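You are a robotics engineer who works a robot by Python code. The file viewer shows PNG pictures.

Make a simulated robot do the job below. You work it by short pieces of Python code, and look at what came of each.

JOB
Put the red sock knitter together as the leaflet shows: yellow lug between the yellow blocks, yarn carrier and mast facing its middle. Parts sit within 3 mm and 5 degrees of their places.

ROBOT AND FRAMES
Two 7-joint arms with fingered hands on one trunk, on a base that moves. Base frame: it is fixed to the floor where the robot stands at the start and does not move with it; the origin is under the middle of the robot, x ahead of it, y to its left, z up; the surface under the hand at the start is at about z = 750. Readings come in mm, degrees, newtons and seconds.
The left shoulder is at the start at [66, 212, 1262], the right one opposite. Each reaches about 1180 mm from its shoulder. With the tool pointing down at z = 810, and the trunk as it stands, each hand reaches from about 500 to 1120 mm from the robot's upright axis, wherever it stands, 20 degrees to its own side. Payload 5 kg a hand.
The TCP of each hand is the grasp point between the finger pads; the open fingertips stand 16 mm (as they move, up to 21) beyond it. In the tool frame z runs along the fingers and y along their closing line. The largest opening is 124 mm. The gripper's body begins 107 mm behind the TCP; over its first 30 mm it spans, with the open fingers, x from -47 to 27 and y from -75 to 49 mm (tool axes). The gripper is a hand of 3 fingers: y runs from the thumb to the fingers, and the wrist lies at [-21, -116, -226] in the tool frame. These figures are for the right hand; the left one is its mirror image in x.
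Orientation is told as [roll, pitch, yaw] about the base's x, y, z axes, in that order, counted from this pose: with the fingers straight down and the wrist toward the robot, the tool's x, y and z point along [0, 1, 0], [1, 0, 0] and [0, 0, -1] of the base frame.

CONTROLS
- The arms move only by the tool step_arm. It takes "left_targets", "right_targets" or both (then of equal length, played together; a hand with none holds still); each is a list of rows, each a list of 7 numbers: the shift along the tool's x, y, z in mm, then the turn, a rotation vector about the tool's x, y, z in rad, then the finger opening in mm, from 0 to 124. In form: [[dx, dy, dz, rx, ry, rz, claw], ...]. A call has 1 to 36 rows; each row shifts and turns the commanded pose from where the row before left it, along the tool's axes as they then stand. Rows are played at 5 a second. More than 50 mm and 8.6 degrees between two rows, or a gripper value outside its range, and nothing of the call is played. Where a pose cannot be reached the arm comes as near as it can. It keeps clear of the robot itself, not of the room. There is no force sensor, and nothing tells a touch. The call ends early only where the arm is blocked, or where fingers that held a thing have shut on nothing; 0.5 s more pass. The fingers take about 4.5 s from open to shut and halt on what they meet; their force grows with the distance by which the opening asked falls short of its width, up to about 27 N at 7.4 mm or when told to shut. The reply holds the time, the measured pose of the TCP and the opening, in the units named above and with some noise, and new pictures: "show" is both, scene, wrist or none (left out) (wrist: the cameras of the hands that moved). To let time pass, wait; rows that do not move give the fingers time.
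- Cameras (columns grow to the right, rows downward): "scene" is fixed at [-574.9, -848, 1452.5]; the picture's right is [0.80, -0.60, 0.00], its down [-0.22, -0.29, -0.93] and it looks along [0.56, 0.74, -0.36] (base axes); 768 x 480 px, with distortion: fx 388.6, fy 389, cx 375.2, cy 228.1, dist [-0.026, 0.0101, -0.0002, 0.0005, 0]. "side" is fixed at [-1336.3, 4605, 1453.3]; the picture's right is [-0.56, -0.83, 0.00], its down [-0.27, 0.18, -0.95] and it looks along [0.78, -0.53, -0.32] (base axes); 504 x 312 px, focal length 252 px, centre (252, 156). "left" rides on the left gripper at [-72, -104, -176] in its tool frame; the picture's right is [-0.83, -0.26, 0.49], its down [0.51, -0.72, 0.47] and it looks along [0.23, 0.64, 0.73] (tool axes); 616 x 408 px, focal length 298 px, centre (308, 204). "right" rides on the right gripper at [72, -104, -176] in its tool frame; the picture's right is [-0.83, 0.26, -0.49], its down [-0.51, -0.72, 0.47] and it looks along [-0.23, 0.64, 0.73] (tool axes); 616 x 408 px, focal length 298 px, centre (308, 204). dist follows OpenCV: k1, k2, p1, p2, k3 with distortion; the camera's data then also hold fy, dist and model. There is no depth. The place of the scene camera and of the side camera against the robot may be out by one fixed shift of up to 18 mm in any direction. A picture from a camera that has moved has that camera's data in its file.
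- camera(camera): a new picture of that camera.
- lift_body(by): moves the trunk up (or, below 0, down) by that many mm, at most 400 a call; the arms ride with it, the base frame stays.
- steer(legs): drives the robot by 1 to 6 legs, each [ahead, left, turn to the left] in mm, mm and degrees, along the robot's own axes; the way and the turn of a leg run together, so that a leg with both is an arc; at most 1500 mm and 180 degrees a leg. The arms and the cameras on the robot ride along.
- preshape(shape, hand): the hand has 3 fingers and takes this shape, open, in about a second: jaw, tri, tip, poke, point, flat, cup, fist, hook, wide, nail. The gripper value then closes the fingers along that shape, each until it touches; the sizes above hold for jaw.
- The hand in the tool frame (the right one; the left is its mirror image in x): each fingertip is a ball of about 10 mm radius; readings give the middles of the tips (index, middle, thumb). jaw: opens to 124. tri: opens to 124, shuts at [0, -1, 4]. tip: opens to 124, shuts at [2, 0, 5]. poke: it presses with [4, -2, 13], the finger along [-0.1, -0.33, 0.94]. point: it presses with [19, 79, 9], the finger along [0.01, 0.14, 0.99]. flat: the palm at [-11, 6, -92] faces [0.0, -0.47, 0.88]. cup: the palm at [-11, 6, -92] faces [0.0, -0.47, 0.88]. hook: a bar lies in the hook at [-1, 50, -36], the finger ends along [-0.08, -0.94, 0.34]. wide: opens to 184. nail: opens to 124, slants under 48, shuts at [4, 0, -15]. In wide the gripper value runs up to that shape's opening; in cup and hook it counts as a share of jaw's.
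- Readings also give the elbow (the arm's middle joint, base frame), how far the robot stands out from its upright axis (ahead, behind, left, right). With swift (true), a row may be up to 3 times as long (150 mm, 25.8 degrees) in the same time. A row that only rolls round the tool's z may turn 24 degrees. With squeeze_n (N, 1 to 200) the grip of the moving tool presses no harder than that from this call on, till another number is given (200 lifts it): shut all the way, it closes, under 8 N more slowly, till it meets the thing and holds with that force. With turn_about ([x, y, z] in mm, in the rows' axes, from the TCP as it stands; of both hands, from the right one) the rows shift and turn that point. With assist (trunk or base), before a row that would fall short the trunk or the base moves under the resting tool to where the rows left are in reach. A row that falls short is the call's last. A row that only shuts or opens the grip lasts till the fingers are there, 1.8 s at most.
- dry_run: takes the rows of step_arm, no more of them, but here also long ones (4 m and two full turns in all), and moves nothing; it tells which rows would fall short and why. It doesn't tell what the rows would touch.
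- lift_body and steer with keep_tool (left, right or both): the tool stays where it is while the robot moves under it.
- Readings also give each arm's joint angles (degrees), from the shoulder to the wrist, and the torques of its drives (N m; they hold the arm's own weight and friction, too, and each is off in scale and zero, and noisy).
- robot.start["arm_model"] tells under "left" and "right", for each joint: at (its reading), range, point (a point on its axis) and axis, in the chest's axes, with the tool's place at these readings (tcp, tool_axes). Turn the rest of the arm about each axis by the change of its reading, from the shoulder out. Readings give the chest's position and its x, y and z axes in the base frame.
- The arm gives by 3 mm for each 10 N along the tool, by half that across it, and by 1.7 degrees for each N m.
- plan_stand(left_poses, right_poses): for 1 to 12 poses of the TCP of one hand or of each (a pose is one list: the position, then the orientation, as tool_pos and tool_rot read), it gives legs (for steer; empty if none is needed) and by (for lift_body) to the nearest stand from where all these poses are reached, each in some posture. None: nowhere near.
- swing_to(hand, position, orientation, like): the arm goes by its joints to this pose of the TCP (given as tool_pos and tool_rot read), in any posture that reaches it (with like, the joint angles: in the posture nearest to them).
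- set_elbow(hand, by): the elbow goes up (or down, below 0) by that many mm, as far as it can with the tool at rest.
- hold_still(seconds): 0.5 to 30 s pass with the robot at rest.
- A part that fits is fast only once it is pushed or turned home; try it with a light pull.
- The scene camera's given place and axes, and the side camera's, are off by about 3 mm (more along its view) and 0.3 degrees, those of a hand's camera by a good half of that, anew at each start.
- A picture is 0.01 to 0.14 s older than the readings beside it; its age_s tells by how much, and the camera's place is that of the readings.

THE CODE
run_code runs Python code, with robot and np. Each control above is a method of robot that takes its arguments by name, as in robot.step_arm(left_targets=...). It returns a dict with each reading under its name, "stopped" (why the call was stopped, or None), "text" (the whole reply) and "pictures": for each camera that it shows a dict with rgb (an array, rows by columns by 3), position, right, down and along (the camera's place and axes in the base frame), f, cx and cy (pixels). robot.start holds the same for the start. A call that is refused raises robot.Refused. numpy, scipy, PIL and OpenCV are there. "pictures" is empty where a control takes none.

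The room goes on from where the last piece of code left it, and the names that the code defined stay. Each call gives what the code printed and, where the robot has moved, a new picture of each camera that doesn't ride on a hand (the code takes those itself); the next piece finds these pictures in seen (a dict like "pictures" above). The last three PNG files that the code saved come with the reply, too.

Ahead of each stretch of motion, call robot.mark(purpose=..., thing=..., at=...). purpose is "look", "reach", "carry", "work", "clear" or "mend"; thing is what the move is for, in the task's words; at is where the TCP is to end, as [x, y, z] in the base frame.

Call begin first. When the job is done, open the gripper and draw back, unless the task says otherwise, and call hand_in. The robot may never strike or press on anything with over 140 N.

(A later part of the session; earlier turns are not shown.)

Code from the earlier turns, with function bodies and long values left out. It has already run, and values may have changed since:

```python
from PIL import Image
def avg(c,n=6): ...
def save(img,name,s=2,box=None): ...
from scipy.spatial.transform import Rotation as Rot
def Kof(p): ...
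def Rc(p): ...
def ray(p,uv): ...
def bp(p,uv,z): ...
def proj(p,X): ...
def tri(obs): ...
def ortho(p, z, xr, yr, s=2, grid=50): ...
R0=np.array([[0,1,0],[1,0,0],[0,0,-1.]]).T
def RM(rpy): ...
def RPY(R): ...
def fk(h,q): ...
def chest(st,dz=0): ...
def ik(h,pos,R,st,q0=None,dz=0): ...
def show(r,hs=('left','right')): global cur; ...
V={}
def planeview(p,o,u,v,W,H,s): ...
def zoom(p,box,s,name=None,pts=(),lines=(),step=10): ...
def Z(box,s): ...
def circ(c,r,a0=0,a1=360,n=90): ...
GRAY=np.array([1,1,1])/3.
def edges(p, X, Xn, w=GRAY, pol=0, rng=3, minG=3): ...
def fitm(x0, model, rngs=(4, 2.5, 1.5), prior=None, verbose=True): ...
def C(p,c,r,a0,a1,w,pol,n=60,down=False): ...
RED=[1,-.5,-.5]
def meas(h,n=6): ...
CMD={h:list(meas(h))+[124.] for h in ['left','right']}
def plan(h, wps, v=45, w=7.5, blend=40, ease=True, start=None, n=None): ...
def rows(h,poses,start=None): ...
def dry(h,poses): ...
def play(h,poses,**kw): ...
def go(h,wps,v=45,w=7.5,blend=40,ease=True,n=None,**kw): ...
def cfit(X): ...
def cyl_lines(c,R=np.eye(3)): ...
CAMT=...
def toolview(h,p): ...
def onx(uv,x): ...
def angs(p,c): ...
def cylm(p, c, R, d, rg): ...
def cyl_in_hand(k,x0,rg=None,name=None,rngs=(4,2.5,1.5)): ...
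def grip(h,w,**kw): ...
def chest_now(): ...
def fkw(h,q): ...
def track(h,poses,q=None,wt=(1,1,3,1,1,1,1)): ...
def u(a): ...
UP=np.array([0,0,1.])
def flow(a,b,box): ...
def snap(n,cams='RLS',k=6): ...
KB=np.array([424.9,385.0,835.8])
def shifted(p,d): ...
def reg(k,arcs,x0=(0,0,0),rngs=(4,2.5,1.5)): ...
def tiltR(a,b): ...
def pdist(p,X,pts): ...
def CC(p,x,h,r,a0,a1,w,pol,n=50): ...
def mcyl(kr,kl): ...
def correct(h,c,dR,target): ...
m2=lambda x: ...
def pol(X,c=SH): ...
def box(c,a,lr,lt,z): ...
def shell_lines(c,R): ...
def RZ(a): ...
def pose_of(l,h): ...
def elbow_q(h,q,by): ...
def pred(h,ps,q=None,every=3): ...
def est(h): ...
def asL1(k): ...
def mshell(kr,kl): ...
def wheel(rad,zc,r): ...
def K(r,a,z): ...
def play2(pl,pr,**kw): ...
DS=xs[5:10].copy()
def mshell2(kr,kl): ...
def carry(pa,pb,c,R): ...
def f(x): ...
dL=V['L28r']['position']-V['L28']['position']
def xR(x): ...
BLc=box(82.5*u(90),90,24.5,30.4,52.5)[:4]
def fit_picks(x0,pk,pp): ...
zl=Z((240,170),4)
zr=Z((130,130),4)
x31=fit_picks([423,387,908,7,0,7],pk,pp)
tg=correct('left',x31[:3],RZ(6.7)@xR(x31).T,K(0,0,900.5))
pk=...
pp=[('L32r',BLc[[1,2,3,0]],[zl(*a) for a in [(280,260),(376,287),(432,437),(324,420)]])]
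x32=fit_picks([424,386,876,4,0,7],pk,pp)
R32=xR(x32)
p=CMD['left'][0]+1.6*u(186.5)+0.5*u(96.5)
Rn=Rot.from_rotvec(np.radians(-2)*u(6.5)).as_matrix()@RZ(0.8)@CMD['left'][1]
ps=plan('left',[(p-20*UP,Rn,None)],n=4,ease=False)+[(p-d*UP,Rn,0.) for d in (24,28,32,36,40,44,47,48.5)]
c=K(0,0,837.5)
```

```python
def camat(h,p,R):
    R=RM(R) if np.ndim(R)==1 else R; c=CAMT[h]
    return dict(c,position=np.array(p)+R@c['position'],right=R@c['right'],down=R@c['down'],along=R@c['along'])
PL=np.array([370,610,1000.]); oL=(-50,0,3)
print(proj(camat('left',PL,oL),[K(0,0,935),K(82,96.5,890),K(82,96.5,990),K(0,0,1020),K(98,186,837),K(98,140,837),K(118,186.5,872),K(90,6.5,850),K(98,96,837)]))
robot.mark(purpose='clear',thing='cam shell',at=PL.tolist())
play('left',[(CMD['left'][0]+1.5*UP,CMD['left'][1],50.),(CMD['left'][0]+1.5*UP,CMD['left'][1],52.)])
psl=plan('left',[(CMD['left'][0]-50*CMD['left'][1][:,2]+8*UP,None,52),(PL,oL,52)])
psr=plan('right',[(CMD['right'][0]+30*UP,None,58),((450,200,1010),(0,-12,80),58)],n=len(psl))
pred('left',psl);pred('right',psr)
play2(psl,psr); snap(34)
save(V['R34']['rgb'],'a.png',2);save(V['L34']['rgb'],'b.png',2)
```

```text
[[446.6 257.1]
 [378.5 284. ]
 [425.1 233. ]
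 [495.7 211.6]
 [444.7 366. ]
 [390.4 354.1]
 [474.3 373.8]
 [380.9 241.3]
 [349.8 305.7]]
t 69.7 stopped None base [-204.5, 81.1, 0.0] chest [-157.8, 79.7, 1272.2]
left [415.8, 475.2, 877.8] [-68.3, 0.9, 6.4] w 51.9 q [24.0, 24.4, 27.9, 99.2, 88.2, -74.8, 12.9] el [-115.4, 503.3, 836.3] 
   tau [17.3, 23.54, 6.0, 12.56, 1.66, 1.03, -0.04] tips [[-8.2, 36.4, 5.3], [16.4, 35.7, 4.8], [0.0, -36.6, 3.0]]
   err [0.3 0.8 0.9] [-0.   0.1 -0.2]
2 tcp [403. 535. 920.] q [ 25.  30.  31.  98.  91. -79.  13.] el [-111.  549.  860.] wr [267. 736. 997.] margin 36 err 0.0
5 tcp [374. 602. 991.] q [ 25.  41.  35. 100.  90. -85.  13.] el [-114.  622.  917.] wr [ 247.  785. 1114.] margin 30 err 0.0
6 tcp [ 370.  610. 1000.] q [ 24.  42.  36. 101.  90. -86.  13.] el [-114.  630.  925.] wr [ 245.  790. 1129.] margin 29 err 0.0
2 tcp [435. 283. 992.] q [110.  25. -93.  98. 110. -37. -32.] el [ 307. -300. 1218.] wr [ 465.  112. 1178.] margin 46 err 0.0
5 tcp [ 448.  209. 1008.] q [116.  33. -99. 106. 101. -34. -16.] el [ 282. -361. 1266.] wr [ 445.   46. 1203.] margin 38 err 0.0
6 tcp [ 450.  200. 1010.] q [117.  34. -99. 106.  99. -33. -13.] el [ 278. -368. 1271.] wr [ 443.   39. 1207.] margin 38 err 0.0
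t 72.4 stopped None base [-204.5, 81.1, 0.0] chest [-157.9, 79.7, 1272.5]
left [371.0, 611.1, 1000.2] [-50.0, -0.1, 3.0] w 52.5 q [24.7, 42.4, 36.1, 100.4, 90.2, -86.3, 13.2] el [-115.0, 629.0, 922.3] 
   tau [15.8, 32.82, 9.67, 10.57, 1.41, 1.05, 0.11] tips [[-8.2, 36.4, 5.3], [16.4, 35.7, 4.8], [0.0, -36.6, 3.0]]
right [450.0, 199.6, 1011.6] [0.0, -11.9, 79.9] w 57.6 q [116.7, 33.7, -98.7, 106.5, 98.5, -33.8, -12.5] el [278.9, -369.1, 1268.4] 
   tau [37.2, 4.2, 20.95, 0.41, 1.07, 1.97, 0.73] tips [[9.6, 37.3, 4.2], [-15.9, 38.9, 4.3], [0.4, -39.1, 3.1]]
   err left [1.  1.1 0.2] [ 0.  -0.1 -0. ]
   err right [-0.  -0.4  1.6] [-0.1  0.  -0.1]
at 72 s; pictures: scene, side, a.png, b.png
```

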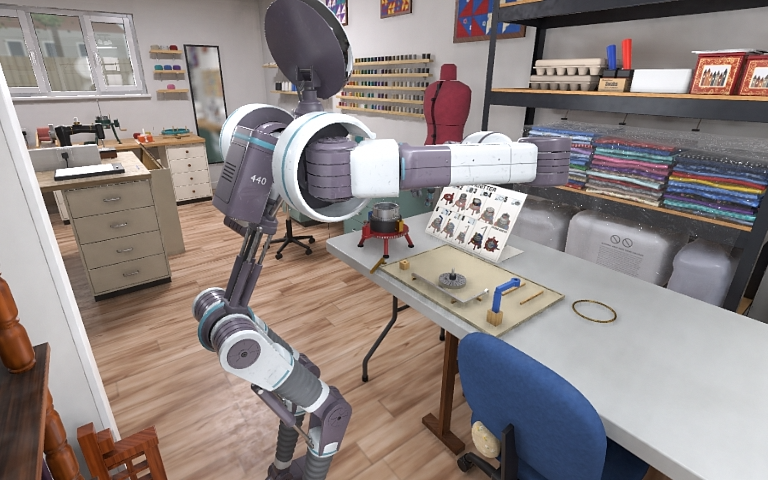

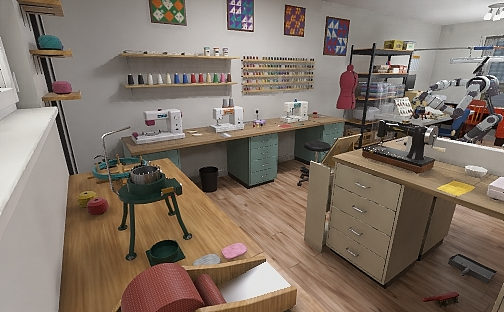

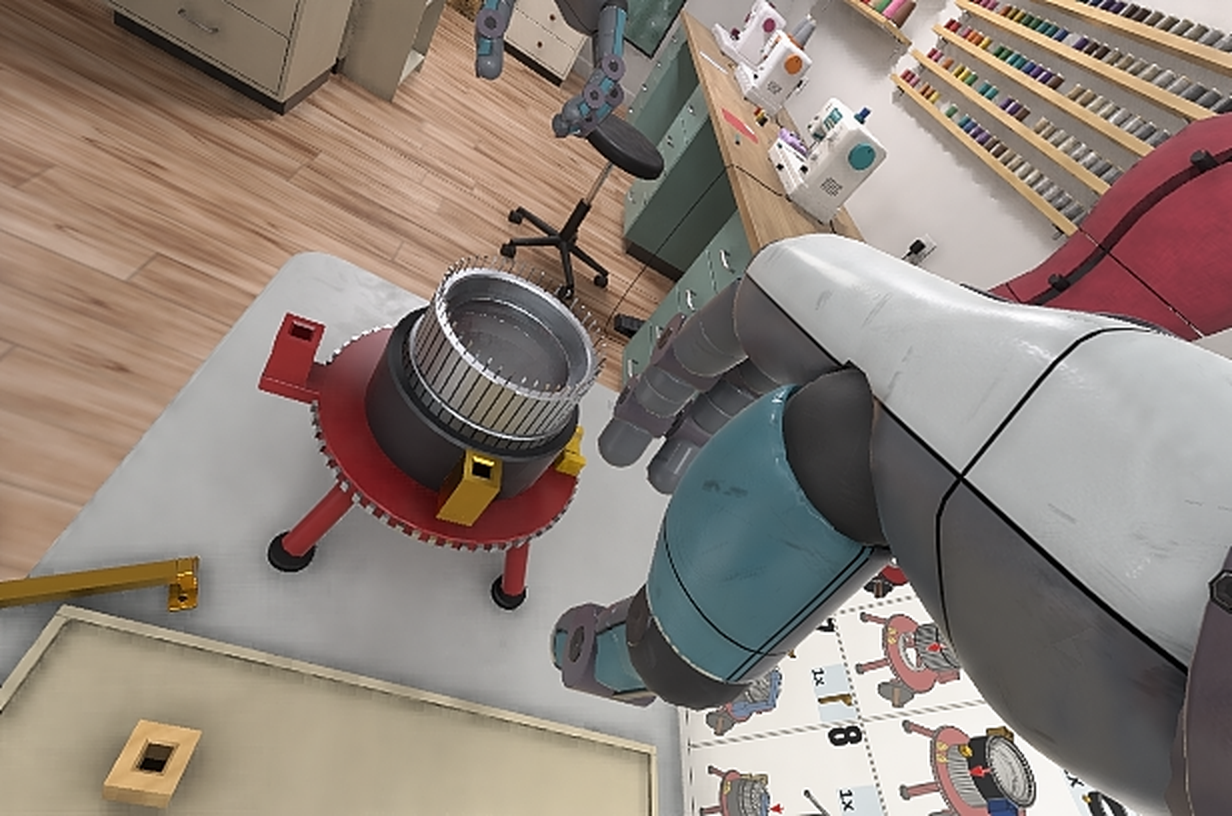

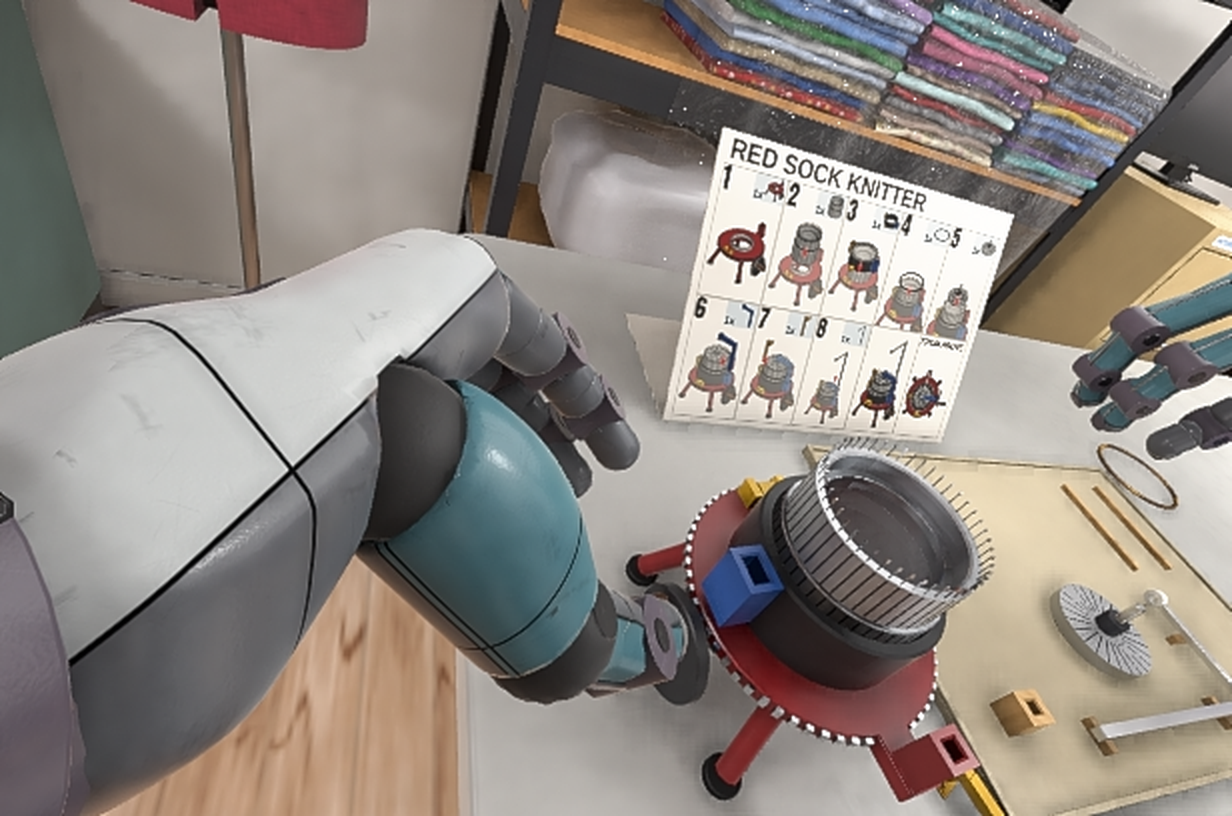

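```python
reg('R34',[(150,170),(205,355)],x0=(-3,3,2.5)); reg('L34',[(20,170),(200,225)],x0=(0,0,2))
def msh3(kr,kl):
    ri,ro,H,rt,rti=DS
    return lambda x:[CC(V[kr],x,0,ro,175,255,RED,1),CC(V[kr],x,0,ro,295,330,RED,1,20),CC(V[kl],x,0,ro,120,195,RED,1),CC(V[kl],x,0,ro,45,70,RED,1,20),CC(V[kl],x,H,rt,205,225,GRAY,1,15),CC(V[kr],x,H,rt,135,150,GRAY,1,15)]
m=msh3('R34r','L34r'); x34=fitm([KB[0],KB[1],837.5,0,0],m,(2.5,1.5))
Image.fromarray(np.hstack([zoom(V['R34r'],(260,195,310,255),12,step=0),zoom(V['L34r'],(350,225,400,285),12,step=0)])).save('a.png')
zoom(V['R34r'],(0,260,120,330),10,'b.png')
zoom(V['L34r'],(440,210,616,408),6,'c.png')
```

```text
fit [-1.02, 2.69, 2.37] [(40, 0.12), (38, 0.24)]
fit [-0.37, -0.24, 1.41] [(37, 0.13), (40, 0.13)]
fit [425.2, 385.9, 838.89, -0.53, -2.03] [(50, 0.13), (18, 0.19), (49, 0.1), (14, 0.76), (15, 0.08), (12, 0.27)]
at 72 s; pictures: a.png, b.png, c.png
```

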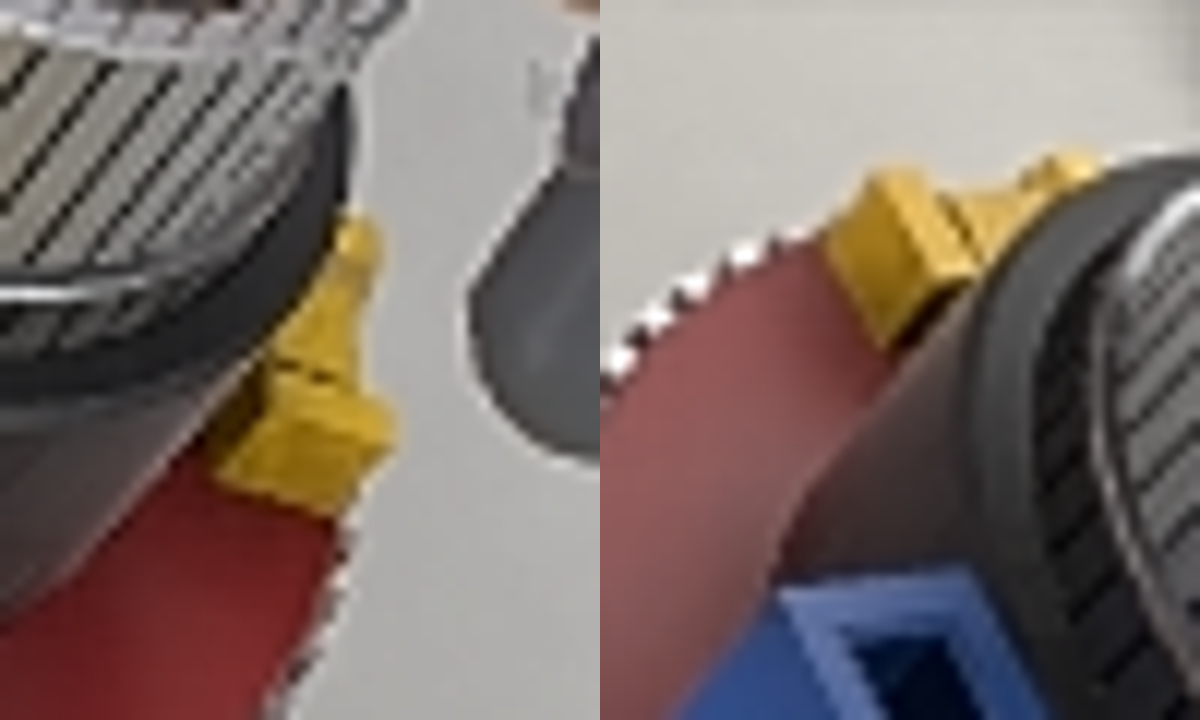

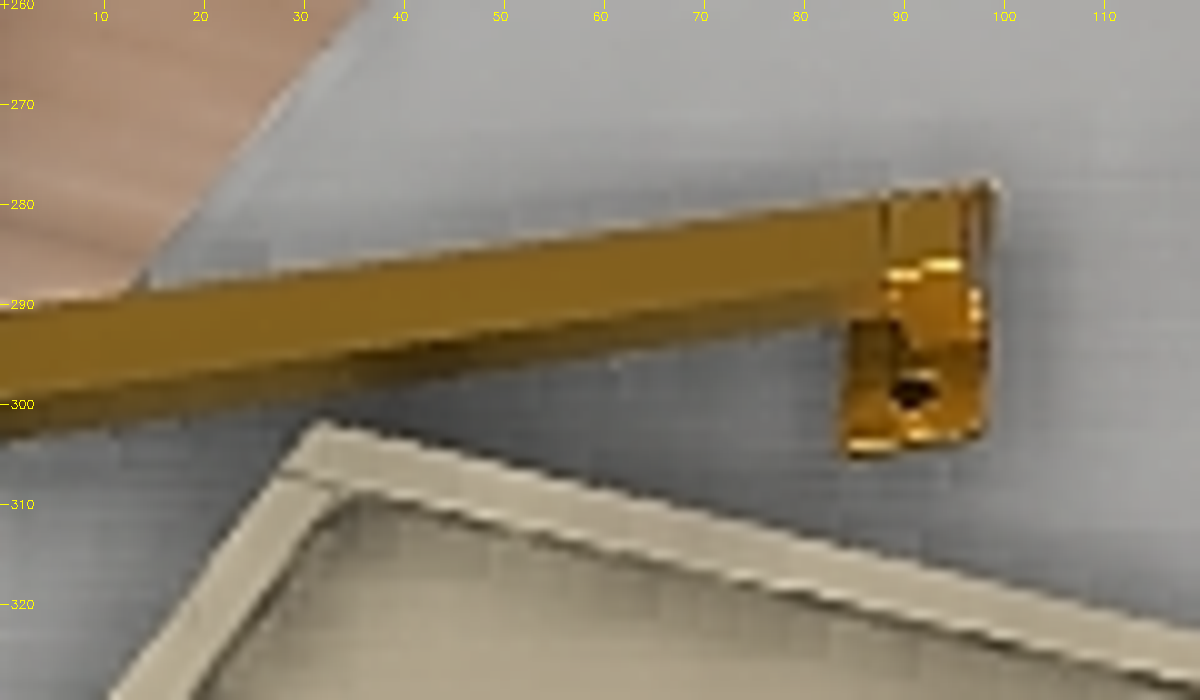

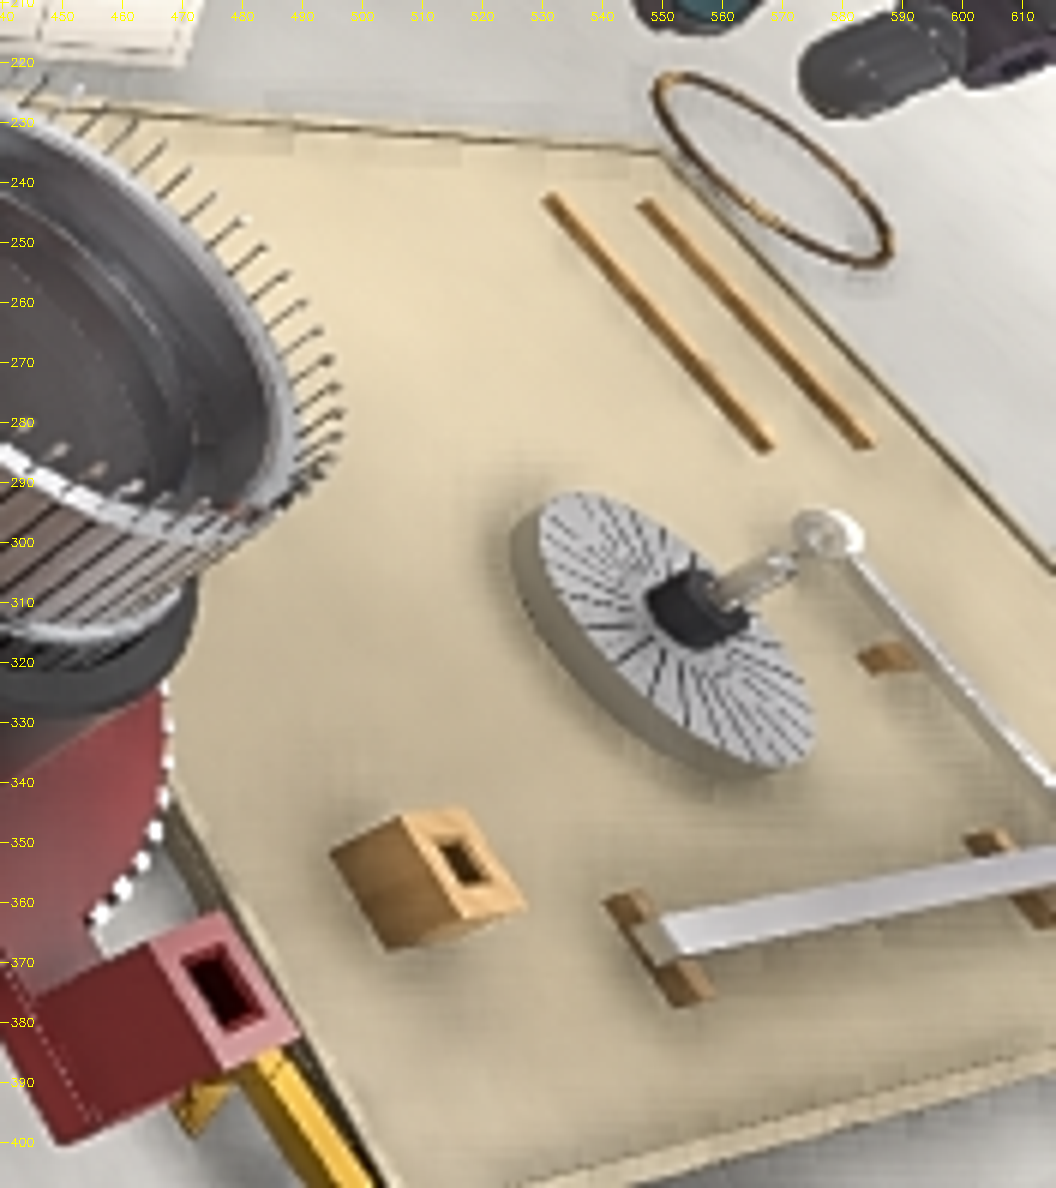

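```python
zl=Z((440,210),6)
print(cfit(bp(V['L34r'],[zl(*a) for a in [(657,92),(690,77),(780,124),(860,195),(888,245),(865,264),(770,220),(690,152)]],752.5)))
print(bp(V['R1'],[(434,404),(444,395),(455,398),(463,406)],753))
robot.mark(purpose='reach',thing='spring ring',at=[572,-427,745])
r=robot.preshape(shape='nail',hand='right'); show(r,['right']); CMD['right'][2]=124.
ps=plan('right',[((555,-250,950),(0,-3,20),18),((570,-427,825),(0,0,0),18)],blend=80); ps=[(p,R,18.) for p,R,w in ps]
pred('right',ps+plan('right',[((570,-427,740),None,None)],start=ps[-1]))
dry('right',ps)
```

```text
[ 631.2 -411.8   60.3]
[[ 664.5 -374.2  753. ]
 [ 689.5 -402.9  753. ]
 [ 694.2 -435.2  753. ]
 [ 686.6 -458.2  753. ]]
t 73.3 stopped None base [-204.5, 81.1, 0.0] chest [-157.9, 79.7, 1272.5]
right [450.0, 199.4, 1011.7] [0.0, -12.0, 79.9] w 111.1 q [116.7, 33.7, -98.7, 106.5, 98.4, -33.7, -12.4] el [278.9, -369.1, 1268.4] 
   tau [35.22, 2.53, 20.42, 0.33, 1.08, 2.17, 0.53] tips [[-0.5, 69.4, 2.4], [-12.9, -4.4, -54.8], [0.2, -71.8, 1.8]]
2 tcp [469. 118. 999.] q [ 118.   42. -102.  110.   91.  -33.   -2.] el [ 240. -425. 1277.] wr [ 436.  -35. 1200.] margin 34 err 0.0
5 tcp [498.  -6. 983.] q [ 119.   53. -105.  112.   81.  -34.   12.] el [ 178. -491. 1278.] wr [ 430. -137. 1190.] margin 32 err 0.0
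8 tcp [ 527. -130.  966.] q [ 119.   61. -106.  110.   74.  -37.   22.] el [ 123. -534. 1274.] wr [ 431. -230. 1179.] margin 34 err 0.0
11 tcp [ 553. -251.  942.] q [ 118.   66. -107.  105.   69.  -39.   29.] el [  84. -556. 1267.] wr [ 441. -316. 1161.] margin 39 err 0.0
14 tcp [ 564. -357.  874.] q [ 114.   68. -109.   97.   65.  -36.   35.] el [  67. -565. 1248.] wr [ 448. -395. 1097.] margin 38 err 0.0
17 tcp [ 570. -427.  825.] q [ 110.   68. -110.   89.   64.  -33.   38.] el [  68. -564. 1234.] wr [ 454. -448. 1051.] margin 37 err 0.0
20 tcp [ 570. -427.  754.] q [ 104.   65. -111.   84.   60.  -27.   43.] el [  88. -551. 1207.] wr [ 454. -448.  980.] margin 36 err 0.0
21 tcp [ 570. -427.  740.] q [ 103.   64. -111.   83.   59.  -26.   44.] el [  92. -547. 1201.] wr [ 454. -448.  966.] margin 36 err 0.0
dry 18 every row is in reach
right fingertips at the last pose, as now bent (base frame): [[638.0, -427.0, 824.0], [563.0, -439.0, 883.0], [495.0, -426.0, 825.0]]
at 74 s; pictures: scene, side
```

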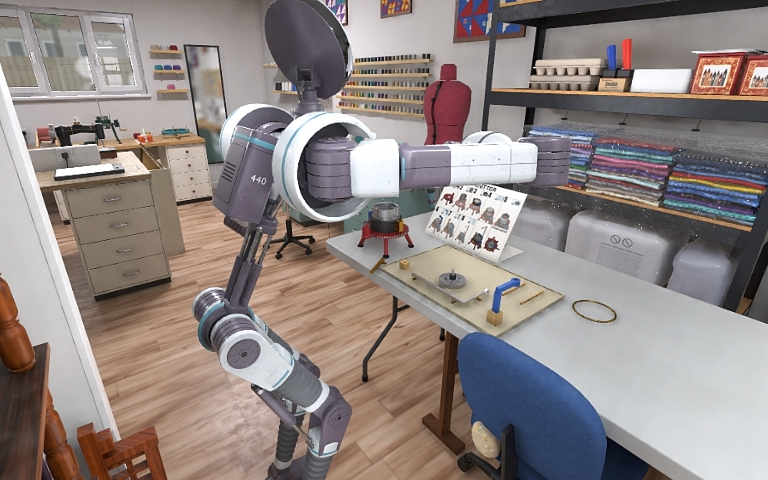

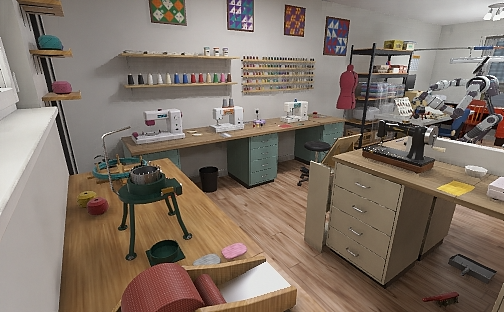

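```python
play('right',ps); snap(35)
save(V['R35']['rgb'],'a.png',2); zoom(V['S35'],(540,220,660,340),8,'b.png')
```

```text
t 77.7 stopped None base [-204.5, 81.1, 0.0] chest [-158.0, 79.6, 1272.3]
right [569.5, -427.7, 827.6] [0.0, -0.2, -0.2] w 18.0 q [111.5, 68.4, -111.2, 89.8, 63.6, -32.9, 39.3] el [69.9, -566.2, 1240.7] 
   tau [28.58, 4.81, 18.6, -0.02, 0.67, 1.51, 0.57] tips [[5.8, 19.0, -14.4], [-12.5, -3.7, -56.8], [3.0, -20.3, -15.8]]
   err [-0.5 -0.7  2.6] [-0.  -0.2 -0.2]
at 78 s; pictures: scene, side, a.png, b.png
```

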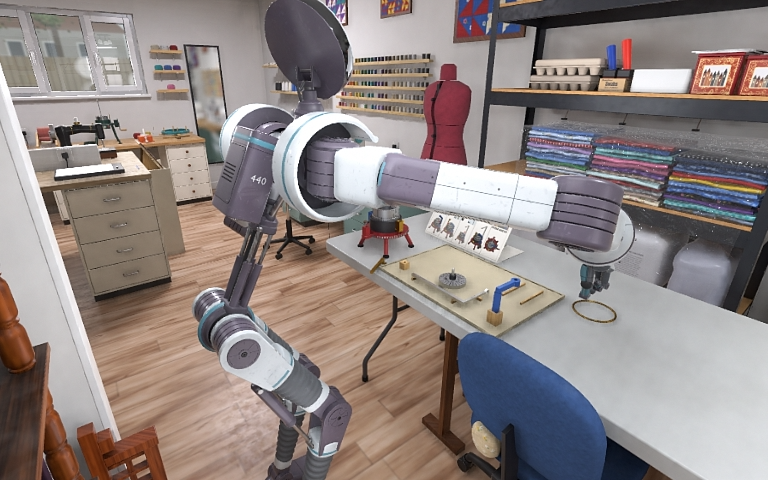

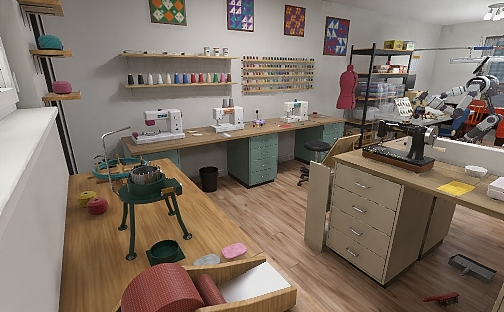

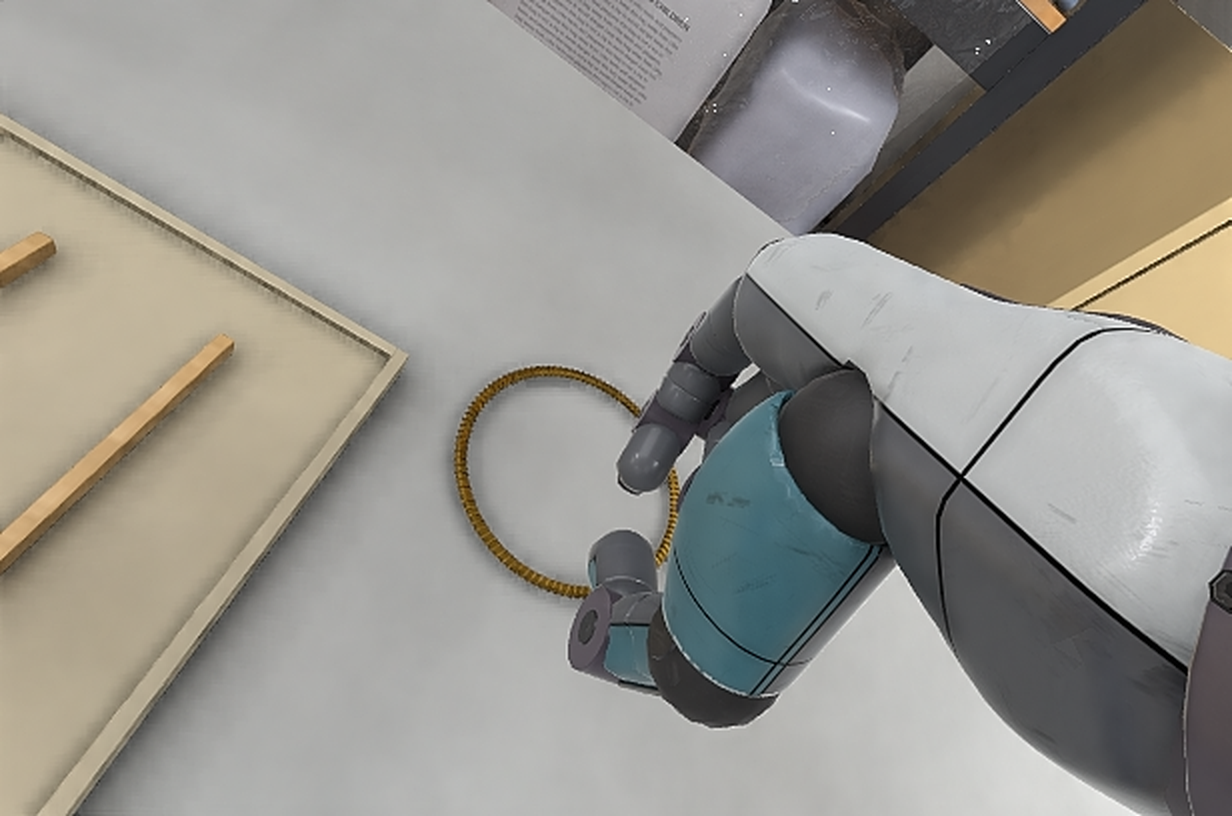

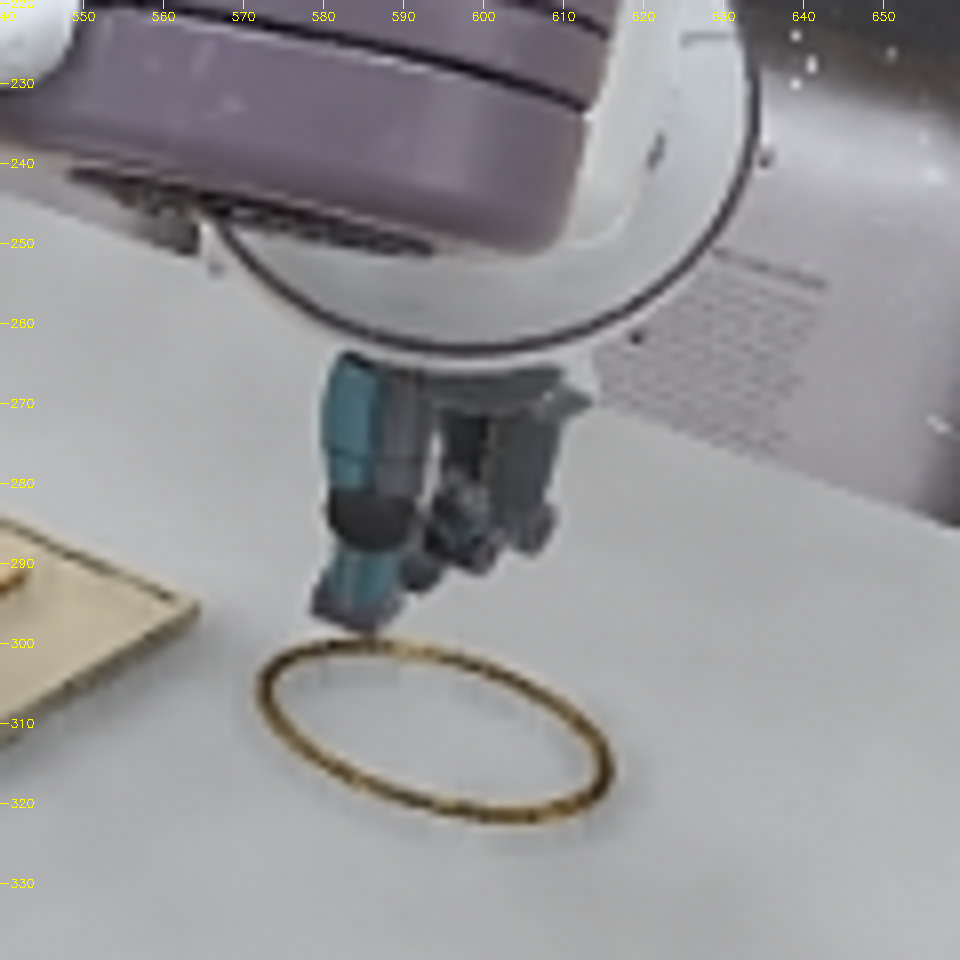

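```python
YEL=[0.5,0.5,-1]
def torus(p,x,R_,rw,a0,a1,side,w=GRAY,pol=1,n=50):
    Rr_=tiltR(*x[3:5]); X=circ((0,0,0),R_,a0,a1,n)@Rr_.T+x[:3]; rad=(X-x[:3])/R_; t=np.cross(Rr_[:,2],rad)
    nn=np.cross(t,X-p['position']); nn/=np.linalg.norm(nn,axis=1)[:,None]; nn*=np.sign((nn*rad).sum(1))[:,None]*side
    return (p,X+rw*nn,X+(rw+1)*nn,w,pol)
def m(x): return [torus(V['R35'],np.r_[x[0],x[1],750+x[3],0,0],x[2],x[3],a,b,sd) for a,b in [(-10,170)] for sd in (1,-1)]+[torus(V['R35'],np.r_[x[0],x[1],750+x[3],0,0],x[2],x[3],-125,-85,-1,n=20)]
print(cfit(bp(V['R35'],np.array([(462,450),(540,371),(620,397),(490,540),(560,588),(670,520)])/2,753)))
c=cfit(bp(V['R35'],np.array([(462,450),(540,371),(620,397),(490,540),(560,588),(670,520)])/2,753))
xr=fitm([c[0],c[1],c[2],3],m,(2,1.5))
zoom(V['R35'],(215,170,365,340),6,'a.png',lines=[a[1] for a in m(xr)])
print(V['R35']['position']-RM(cur['right_tool_rot'])@CAMT['right']['position'],est('right')[0],CMD['right'][0])
```

```text
[ 633.5 -425.2   60.5]
fit [633.71, -425.6, 61.03, 2.75] [(50, 0.13), (50, 0.22), (13, 0.12)]
[ 568.6 -426.   827.3] [ 568.9 -427.6  827.9] [ 570. -427.  825.]
at 78 s; pictures: a.png
```

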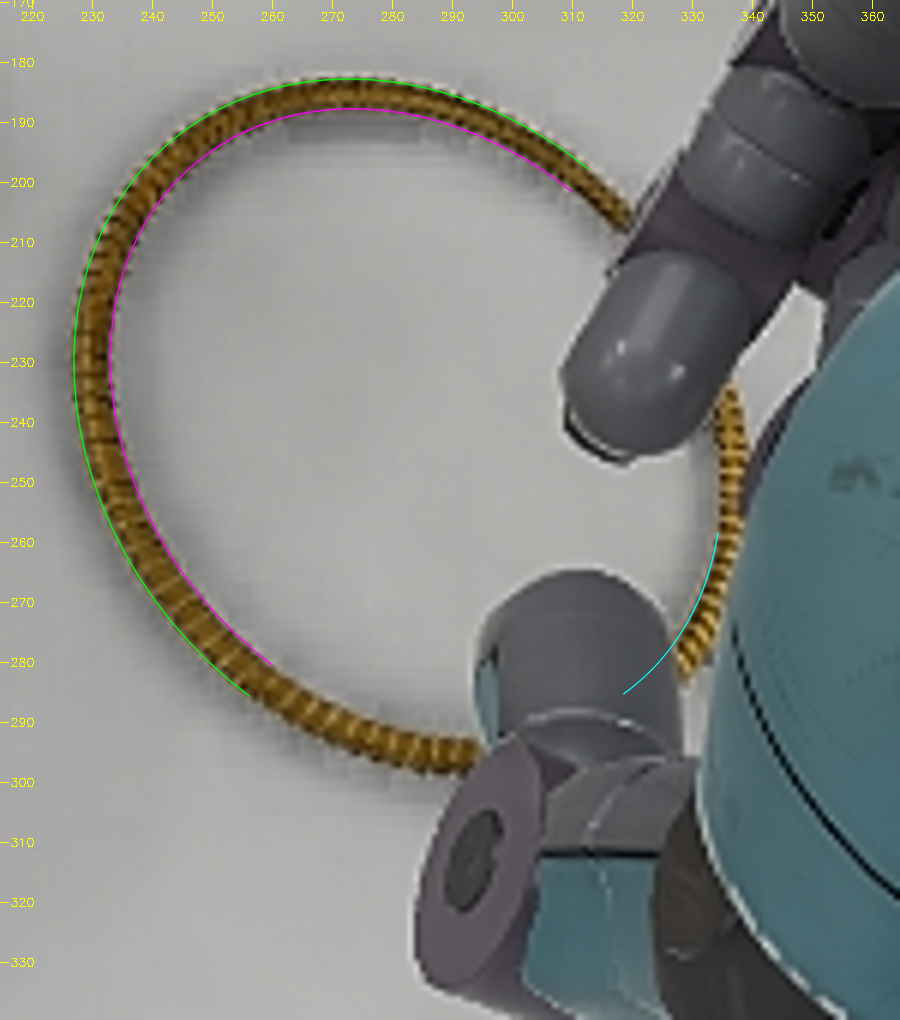

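```python
GR=np.array([572.3,-430,750.])
go('right',[(GR+15*UP,None,17),(GR,None,17)],v=25,blend=10); snap(36,'R')
def m(x): return [torus(V['R36'],np.r_[x[0],x[1],x[2],0,0],61.03,2.75,a,b,sd) for a,b in [(30,155)] for sd in (1,-1)]
x=fitm([633.7,-425.6,752.75],m,(3,2,1.5))
T=V['R36']['position']-RM(cur['right_tool_rot'])@CAMT['right']['position']; print(T,est('right')[0],'ring in tool',R0.T@(x-T))
zoom(V['R36'],(240,130,390,340),5,'a.png',lines=[a[1] for a in m(x)])
```

```text
t 79.2 stopped None base [-204.5, 81.1, 0.0] chest [-156.8, 80.3, 1271.7]
right [568.3, -429.4, 752.2] [0.0, -0.1, -0.1] w 18.0 q [105.0, 64.8, -112.2, 84.6, 58.7, -26.4, 44.2] el [89.0, -552.9, 1210.0] 
   tau [29.23, 10.92, 17.73, 0.48, 0.37, 1.84, 0.78] tips [[5.8, 19.0, -14.4], [-12.5, -3.7, -56.8], [2.5, -18.6, -15.8]]
   err [-4.   0.6  2.2] [-0.  -0.1 -0.1]
fit [632.94, -425.91, 752.44] [(49, 0.25), (50, 0.13)]
[ 567.9 -428.   751.8] [ 568.5 -428.3  751.8] ring in tool [ 2.1 65.1 -0.7]
at 79 s; pictures: scene, side, a.png
```

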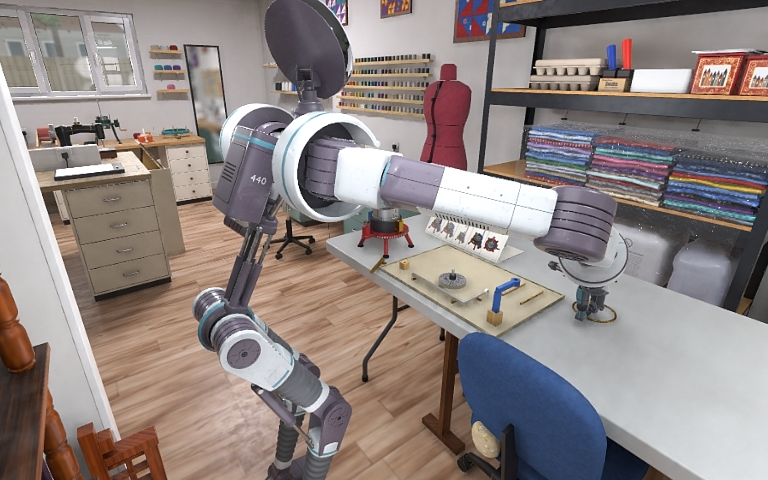

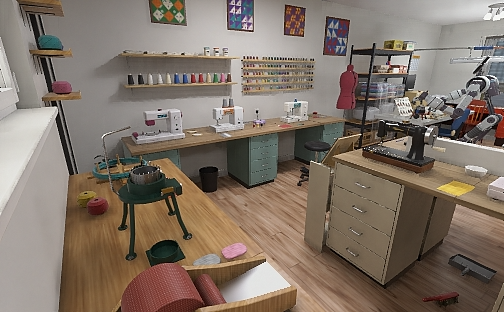

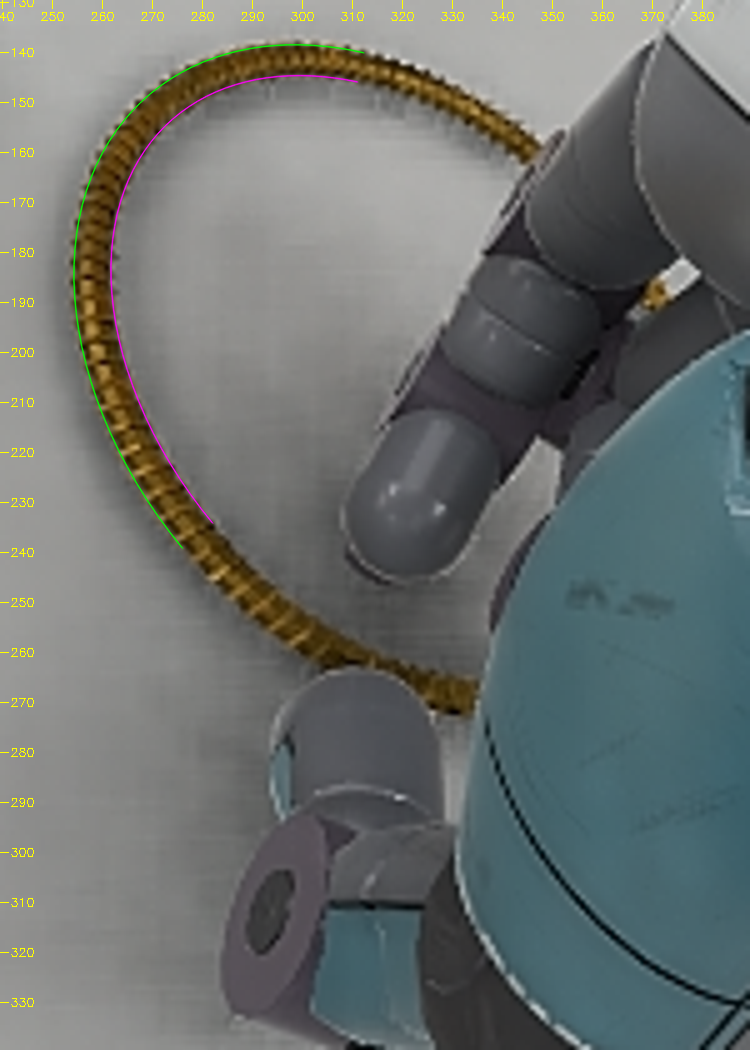

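```python
GR2=np.array([573.8,-431,741.])
go('right',[(GR2,None,17)],n=3); snap(37,'R',4)
def ring_in_tool(k,x0,arc=(30,155),rngs=(3,2,1.5),tilt=True,name='a.png'):
    p=toolview('right',V[k]); p=dict(p,**{a:R0@p[a] for a in ['position','right','down','along']})
    def m(x): return [torus(p,x,61.03,2.75,arc[0],arc[1],sd,YEL,-1) for sd in (1,-1)]
    x=fitm(x0,m,rngs,prior=None if tilt else (lambda x:x[3:5]*100))
    zoom(p,(220,120,390,340),5,name,lines=[a[1] for a in m(x)]); return x
x=ring_in_tool('R37',[63,3.5,7,0,0],tilt=False)
```

```text
t 80.2 stopped None base [-204.5, 81.1, 0.0] chest [-157.2, 80.8, 1271.8]
right [570.8, -429.5, 744.2] [0.0, -0.2, -0.1] w 18.0 q [104.2, 64.2, -112.0, 83.4, 58.6, -25.6, 44.1] el [90.6, -545.7, 1205.4] 
   tau [27.5, 11.81, 15.43, -0.81, 0.3, 1.31, 0.37] tips [[5.3, 19.3, -13.8], [-12.5, -3.7, -56.8], [2.5, -18.6, -15.8]]
   err [-3.   1.5  3.2] [-0.  -0.2 -0.1]
fit [64.7, 3.84, 6.45, 0.0, -0.0] [(49, 0.25), (50, 0.36)]
at 80 s; pictures: scene, side, a.png
```

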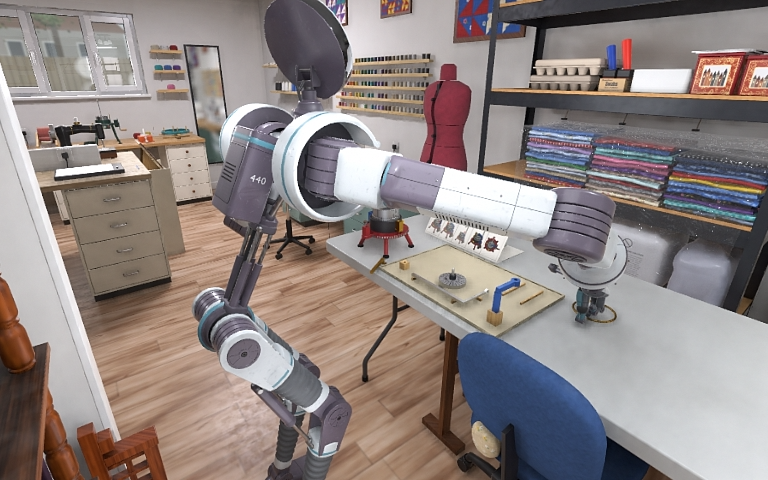

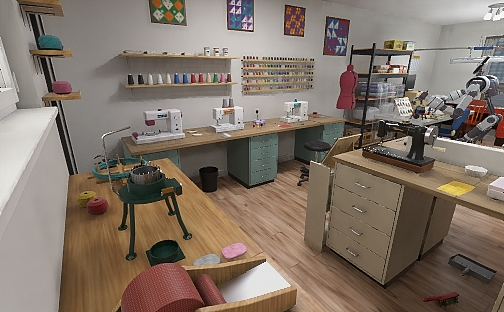

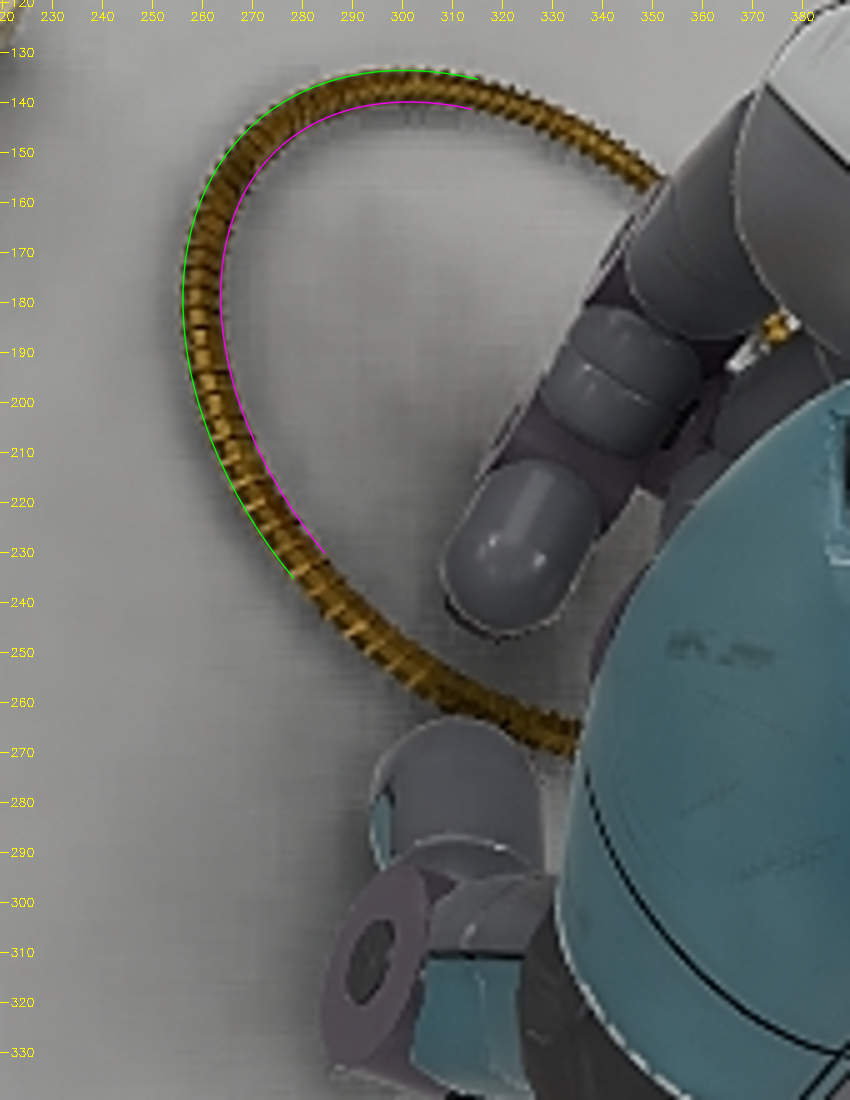

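```python
p=CMD['right'][0]-1.0*UP; R_=CMD['right'][1]
play('right',[(p,R_,17.),(p,R_,0.)],squeeze_n=5); snap(38,'R',4)
x=ring_in_tool('R38',[63,3.5,7,0,0],name='a.png')
```

```text
t 81.9 stopped None base [-204.5, 81.1, 0.0] chest [-157.1, 80.7, 1271.7]
right [571.9, -430.4, 743.9] [0.0, -0.2, -0.2] w 2.7 q [104.1, 64.1, -112.0, 83.4, 58.6, -25.6, 44.2] el [91.7, -550.5, 1205.0] 
   tau [26.09, 11.31, 16.25, 0.3, 0.29, 1.15, 0.81] tips [[6.4, 9.2, -15.1], [-13.2, -4.6, -62.8], [2.8, -11.7, -16.1]]
   err [-1.9  0.6  3.9] [-0.  -0.2 -0.2]
fit [76.65, 3.59, -9.01, 2.85, -2.93] [(48, 0.16), (49, 0.2)]
at 82 s; pictures: scene, side, a.png
```

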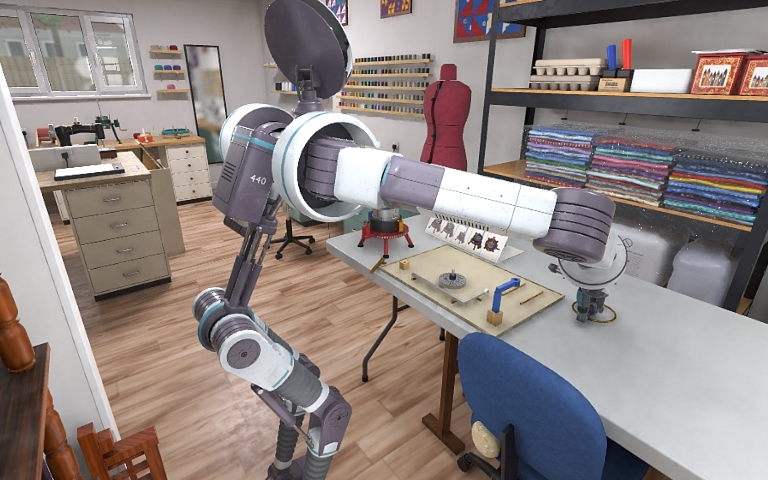

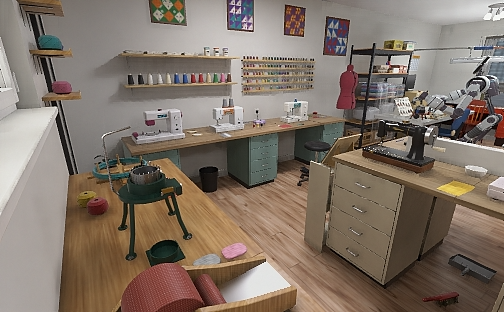

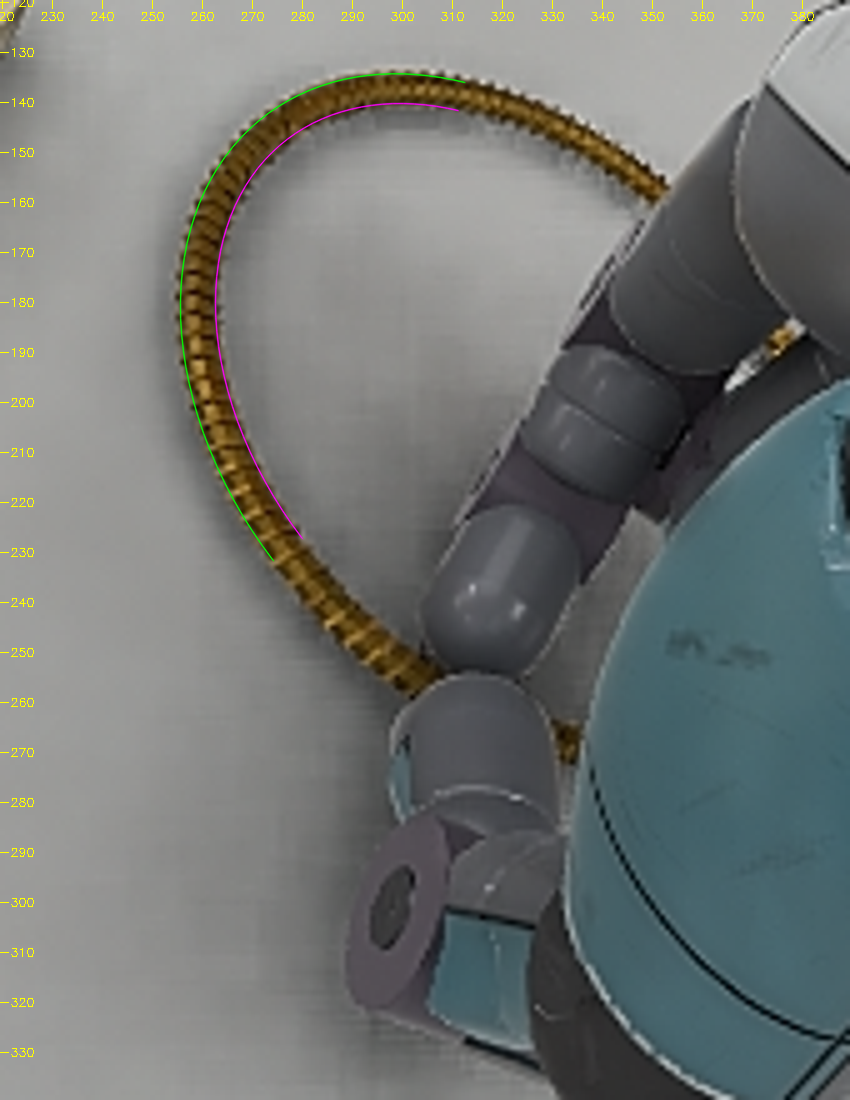

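```python
robot.mark(purpose='carry',thing='spring ring',at=[385,340,945])
play('right',[(p+d*UP,R_,0.) for d in (8,16,24)]); snap(39,'RS',4)
zoom(V['R39'],(220,120,390,340),5,'a.png'); zoom(V['S39'],(555,270,635,340),12,'b.png')
```

```text
t 82.9 stopped None base [-204.5, 81.1, 0.0] chest [-156.8, 80.5, 1271.7]
right [570.1, -430.7, 765.2] [-0.1, -0.1, -0.1] w 2.0 q [105.6, 65.4, -111.3, 85.2, 60.0, -27.6, 42.5] el [81.7, -552.4, 1211.7] 
   tau [30.63, 9.11, 17.18, 0.1, 0.4, 1.76, 0.52] tips [[6.4, 9.2, -15.1], [-13.5, -3.8, -68.0], [2.8, -11.7, -16.1]]
   err [-3.7  0.3  1.2] [-0.1 -0.1 -0.1]
at 83 s; pictures: scene, side, a.png, b.png
```

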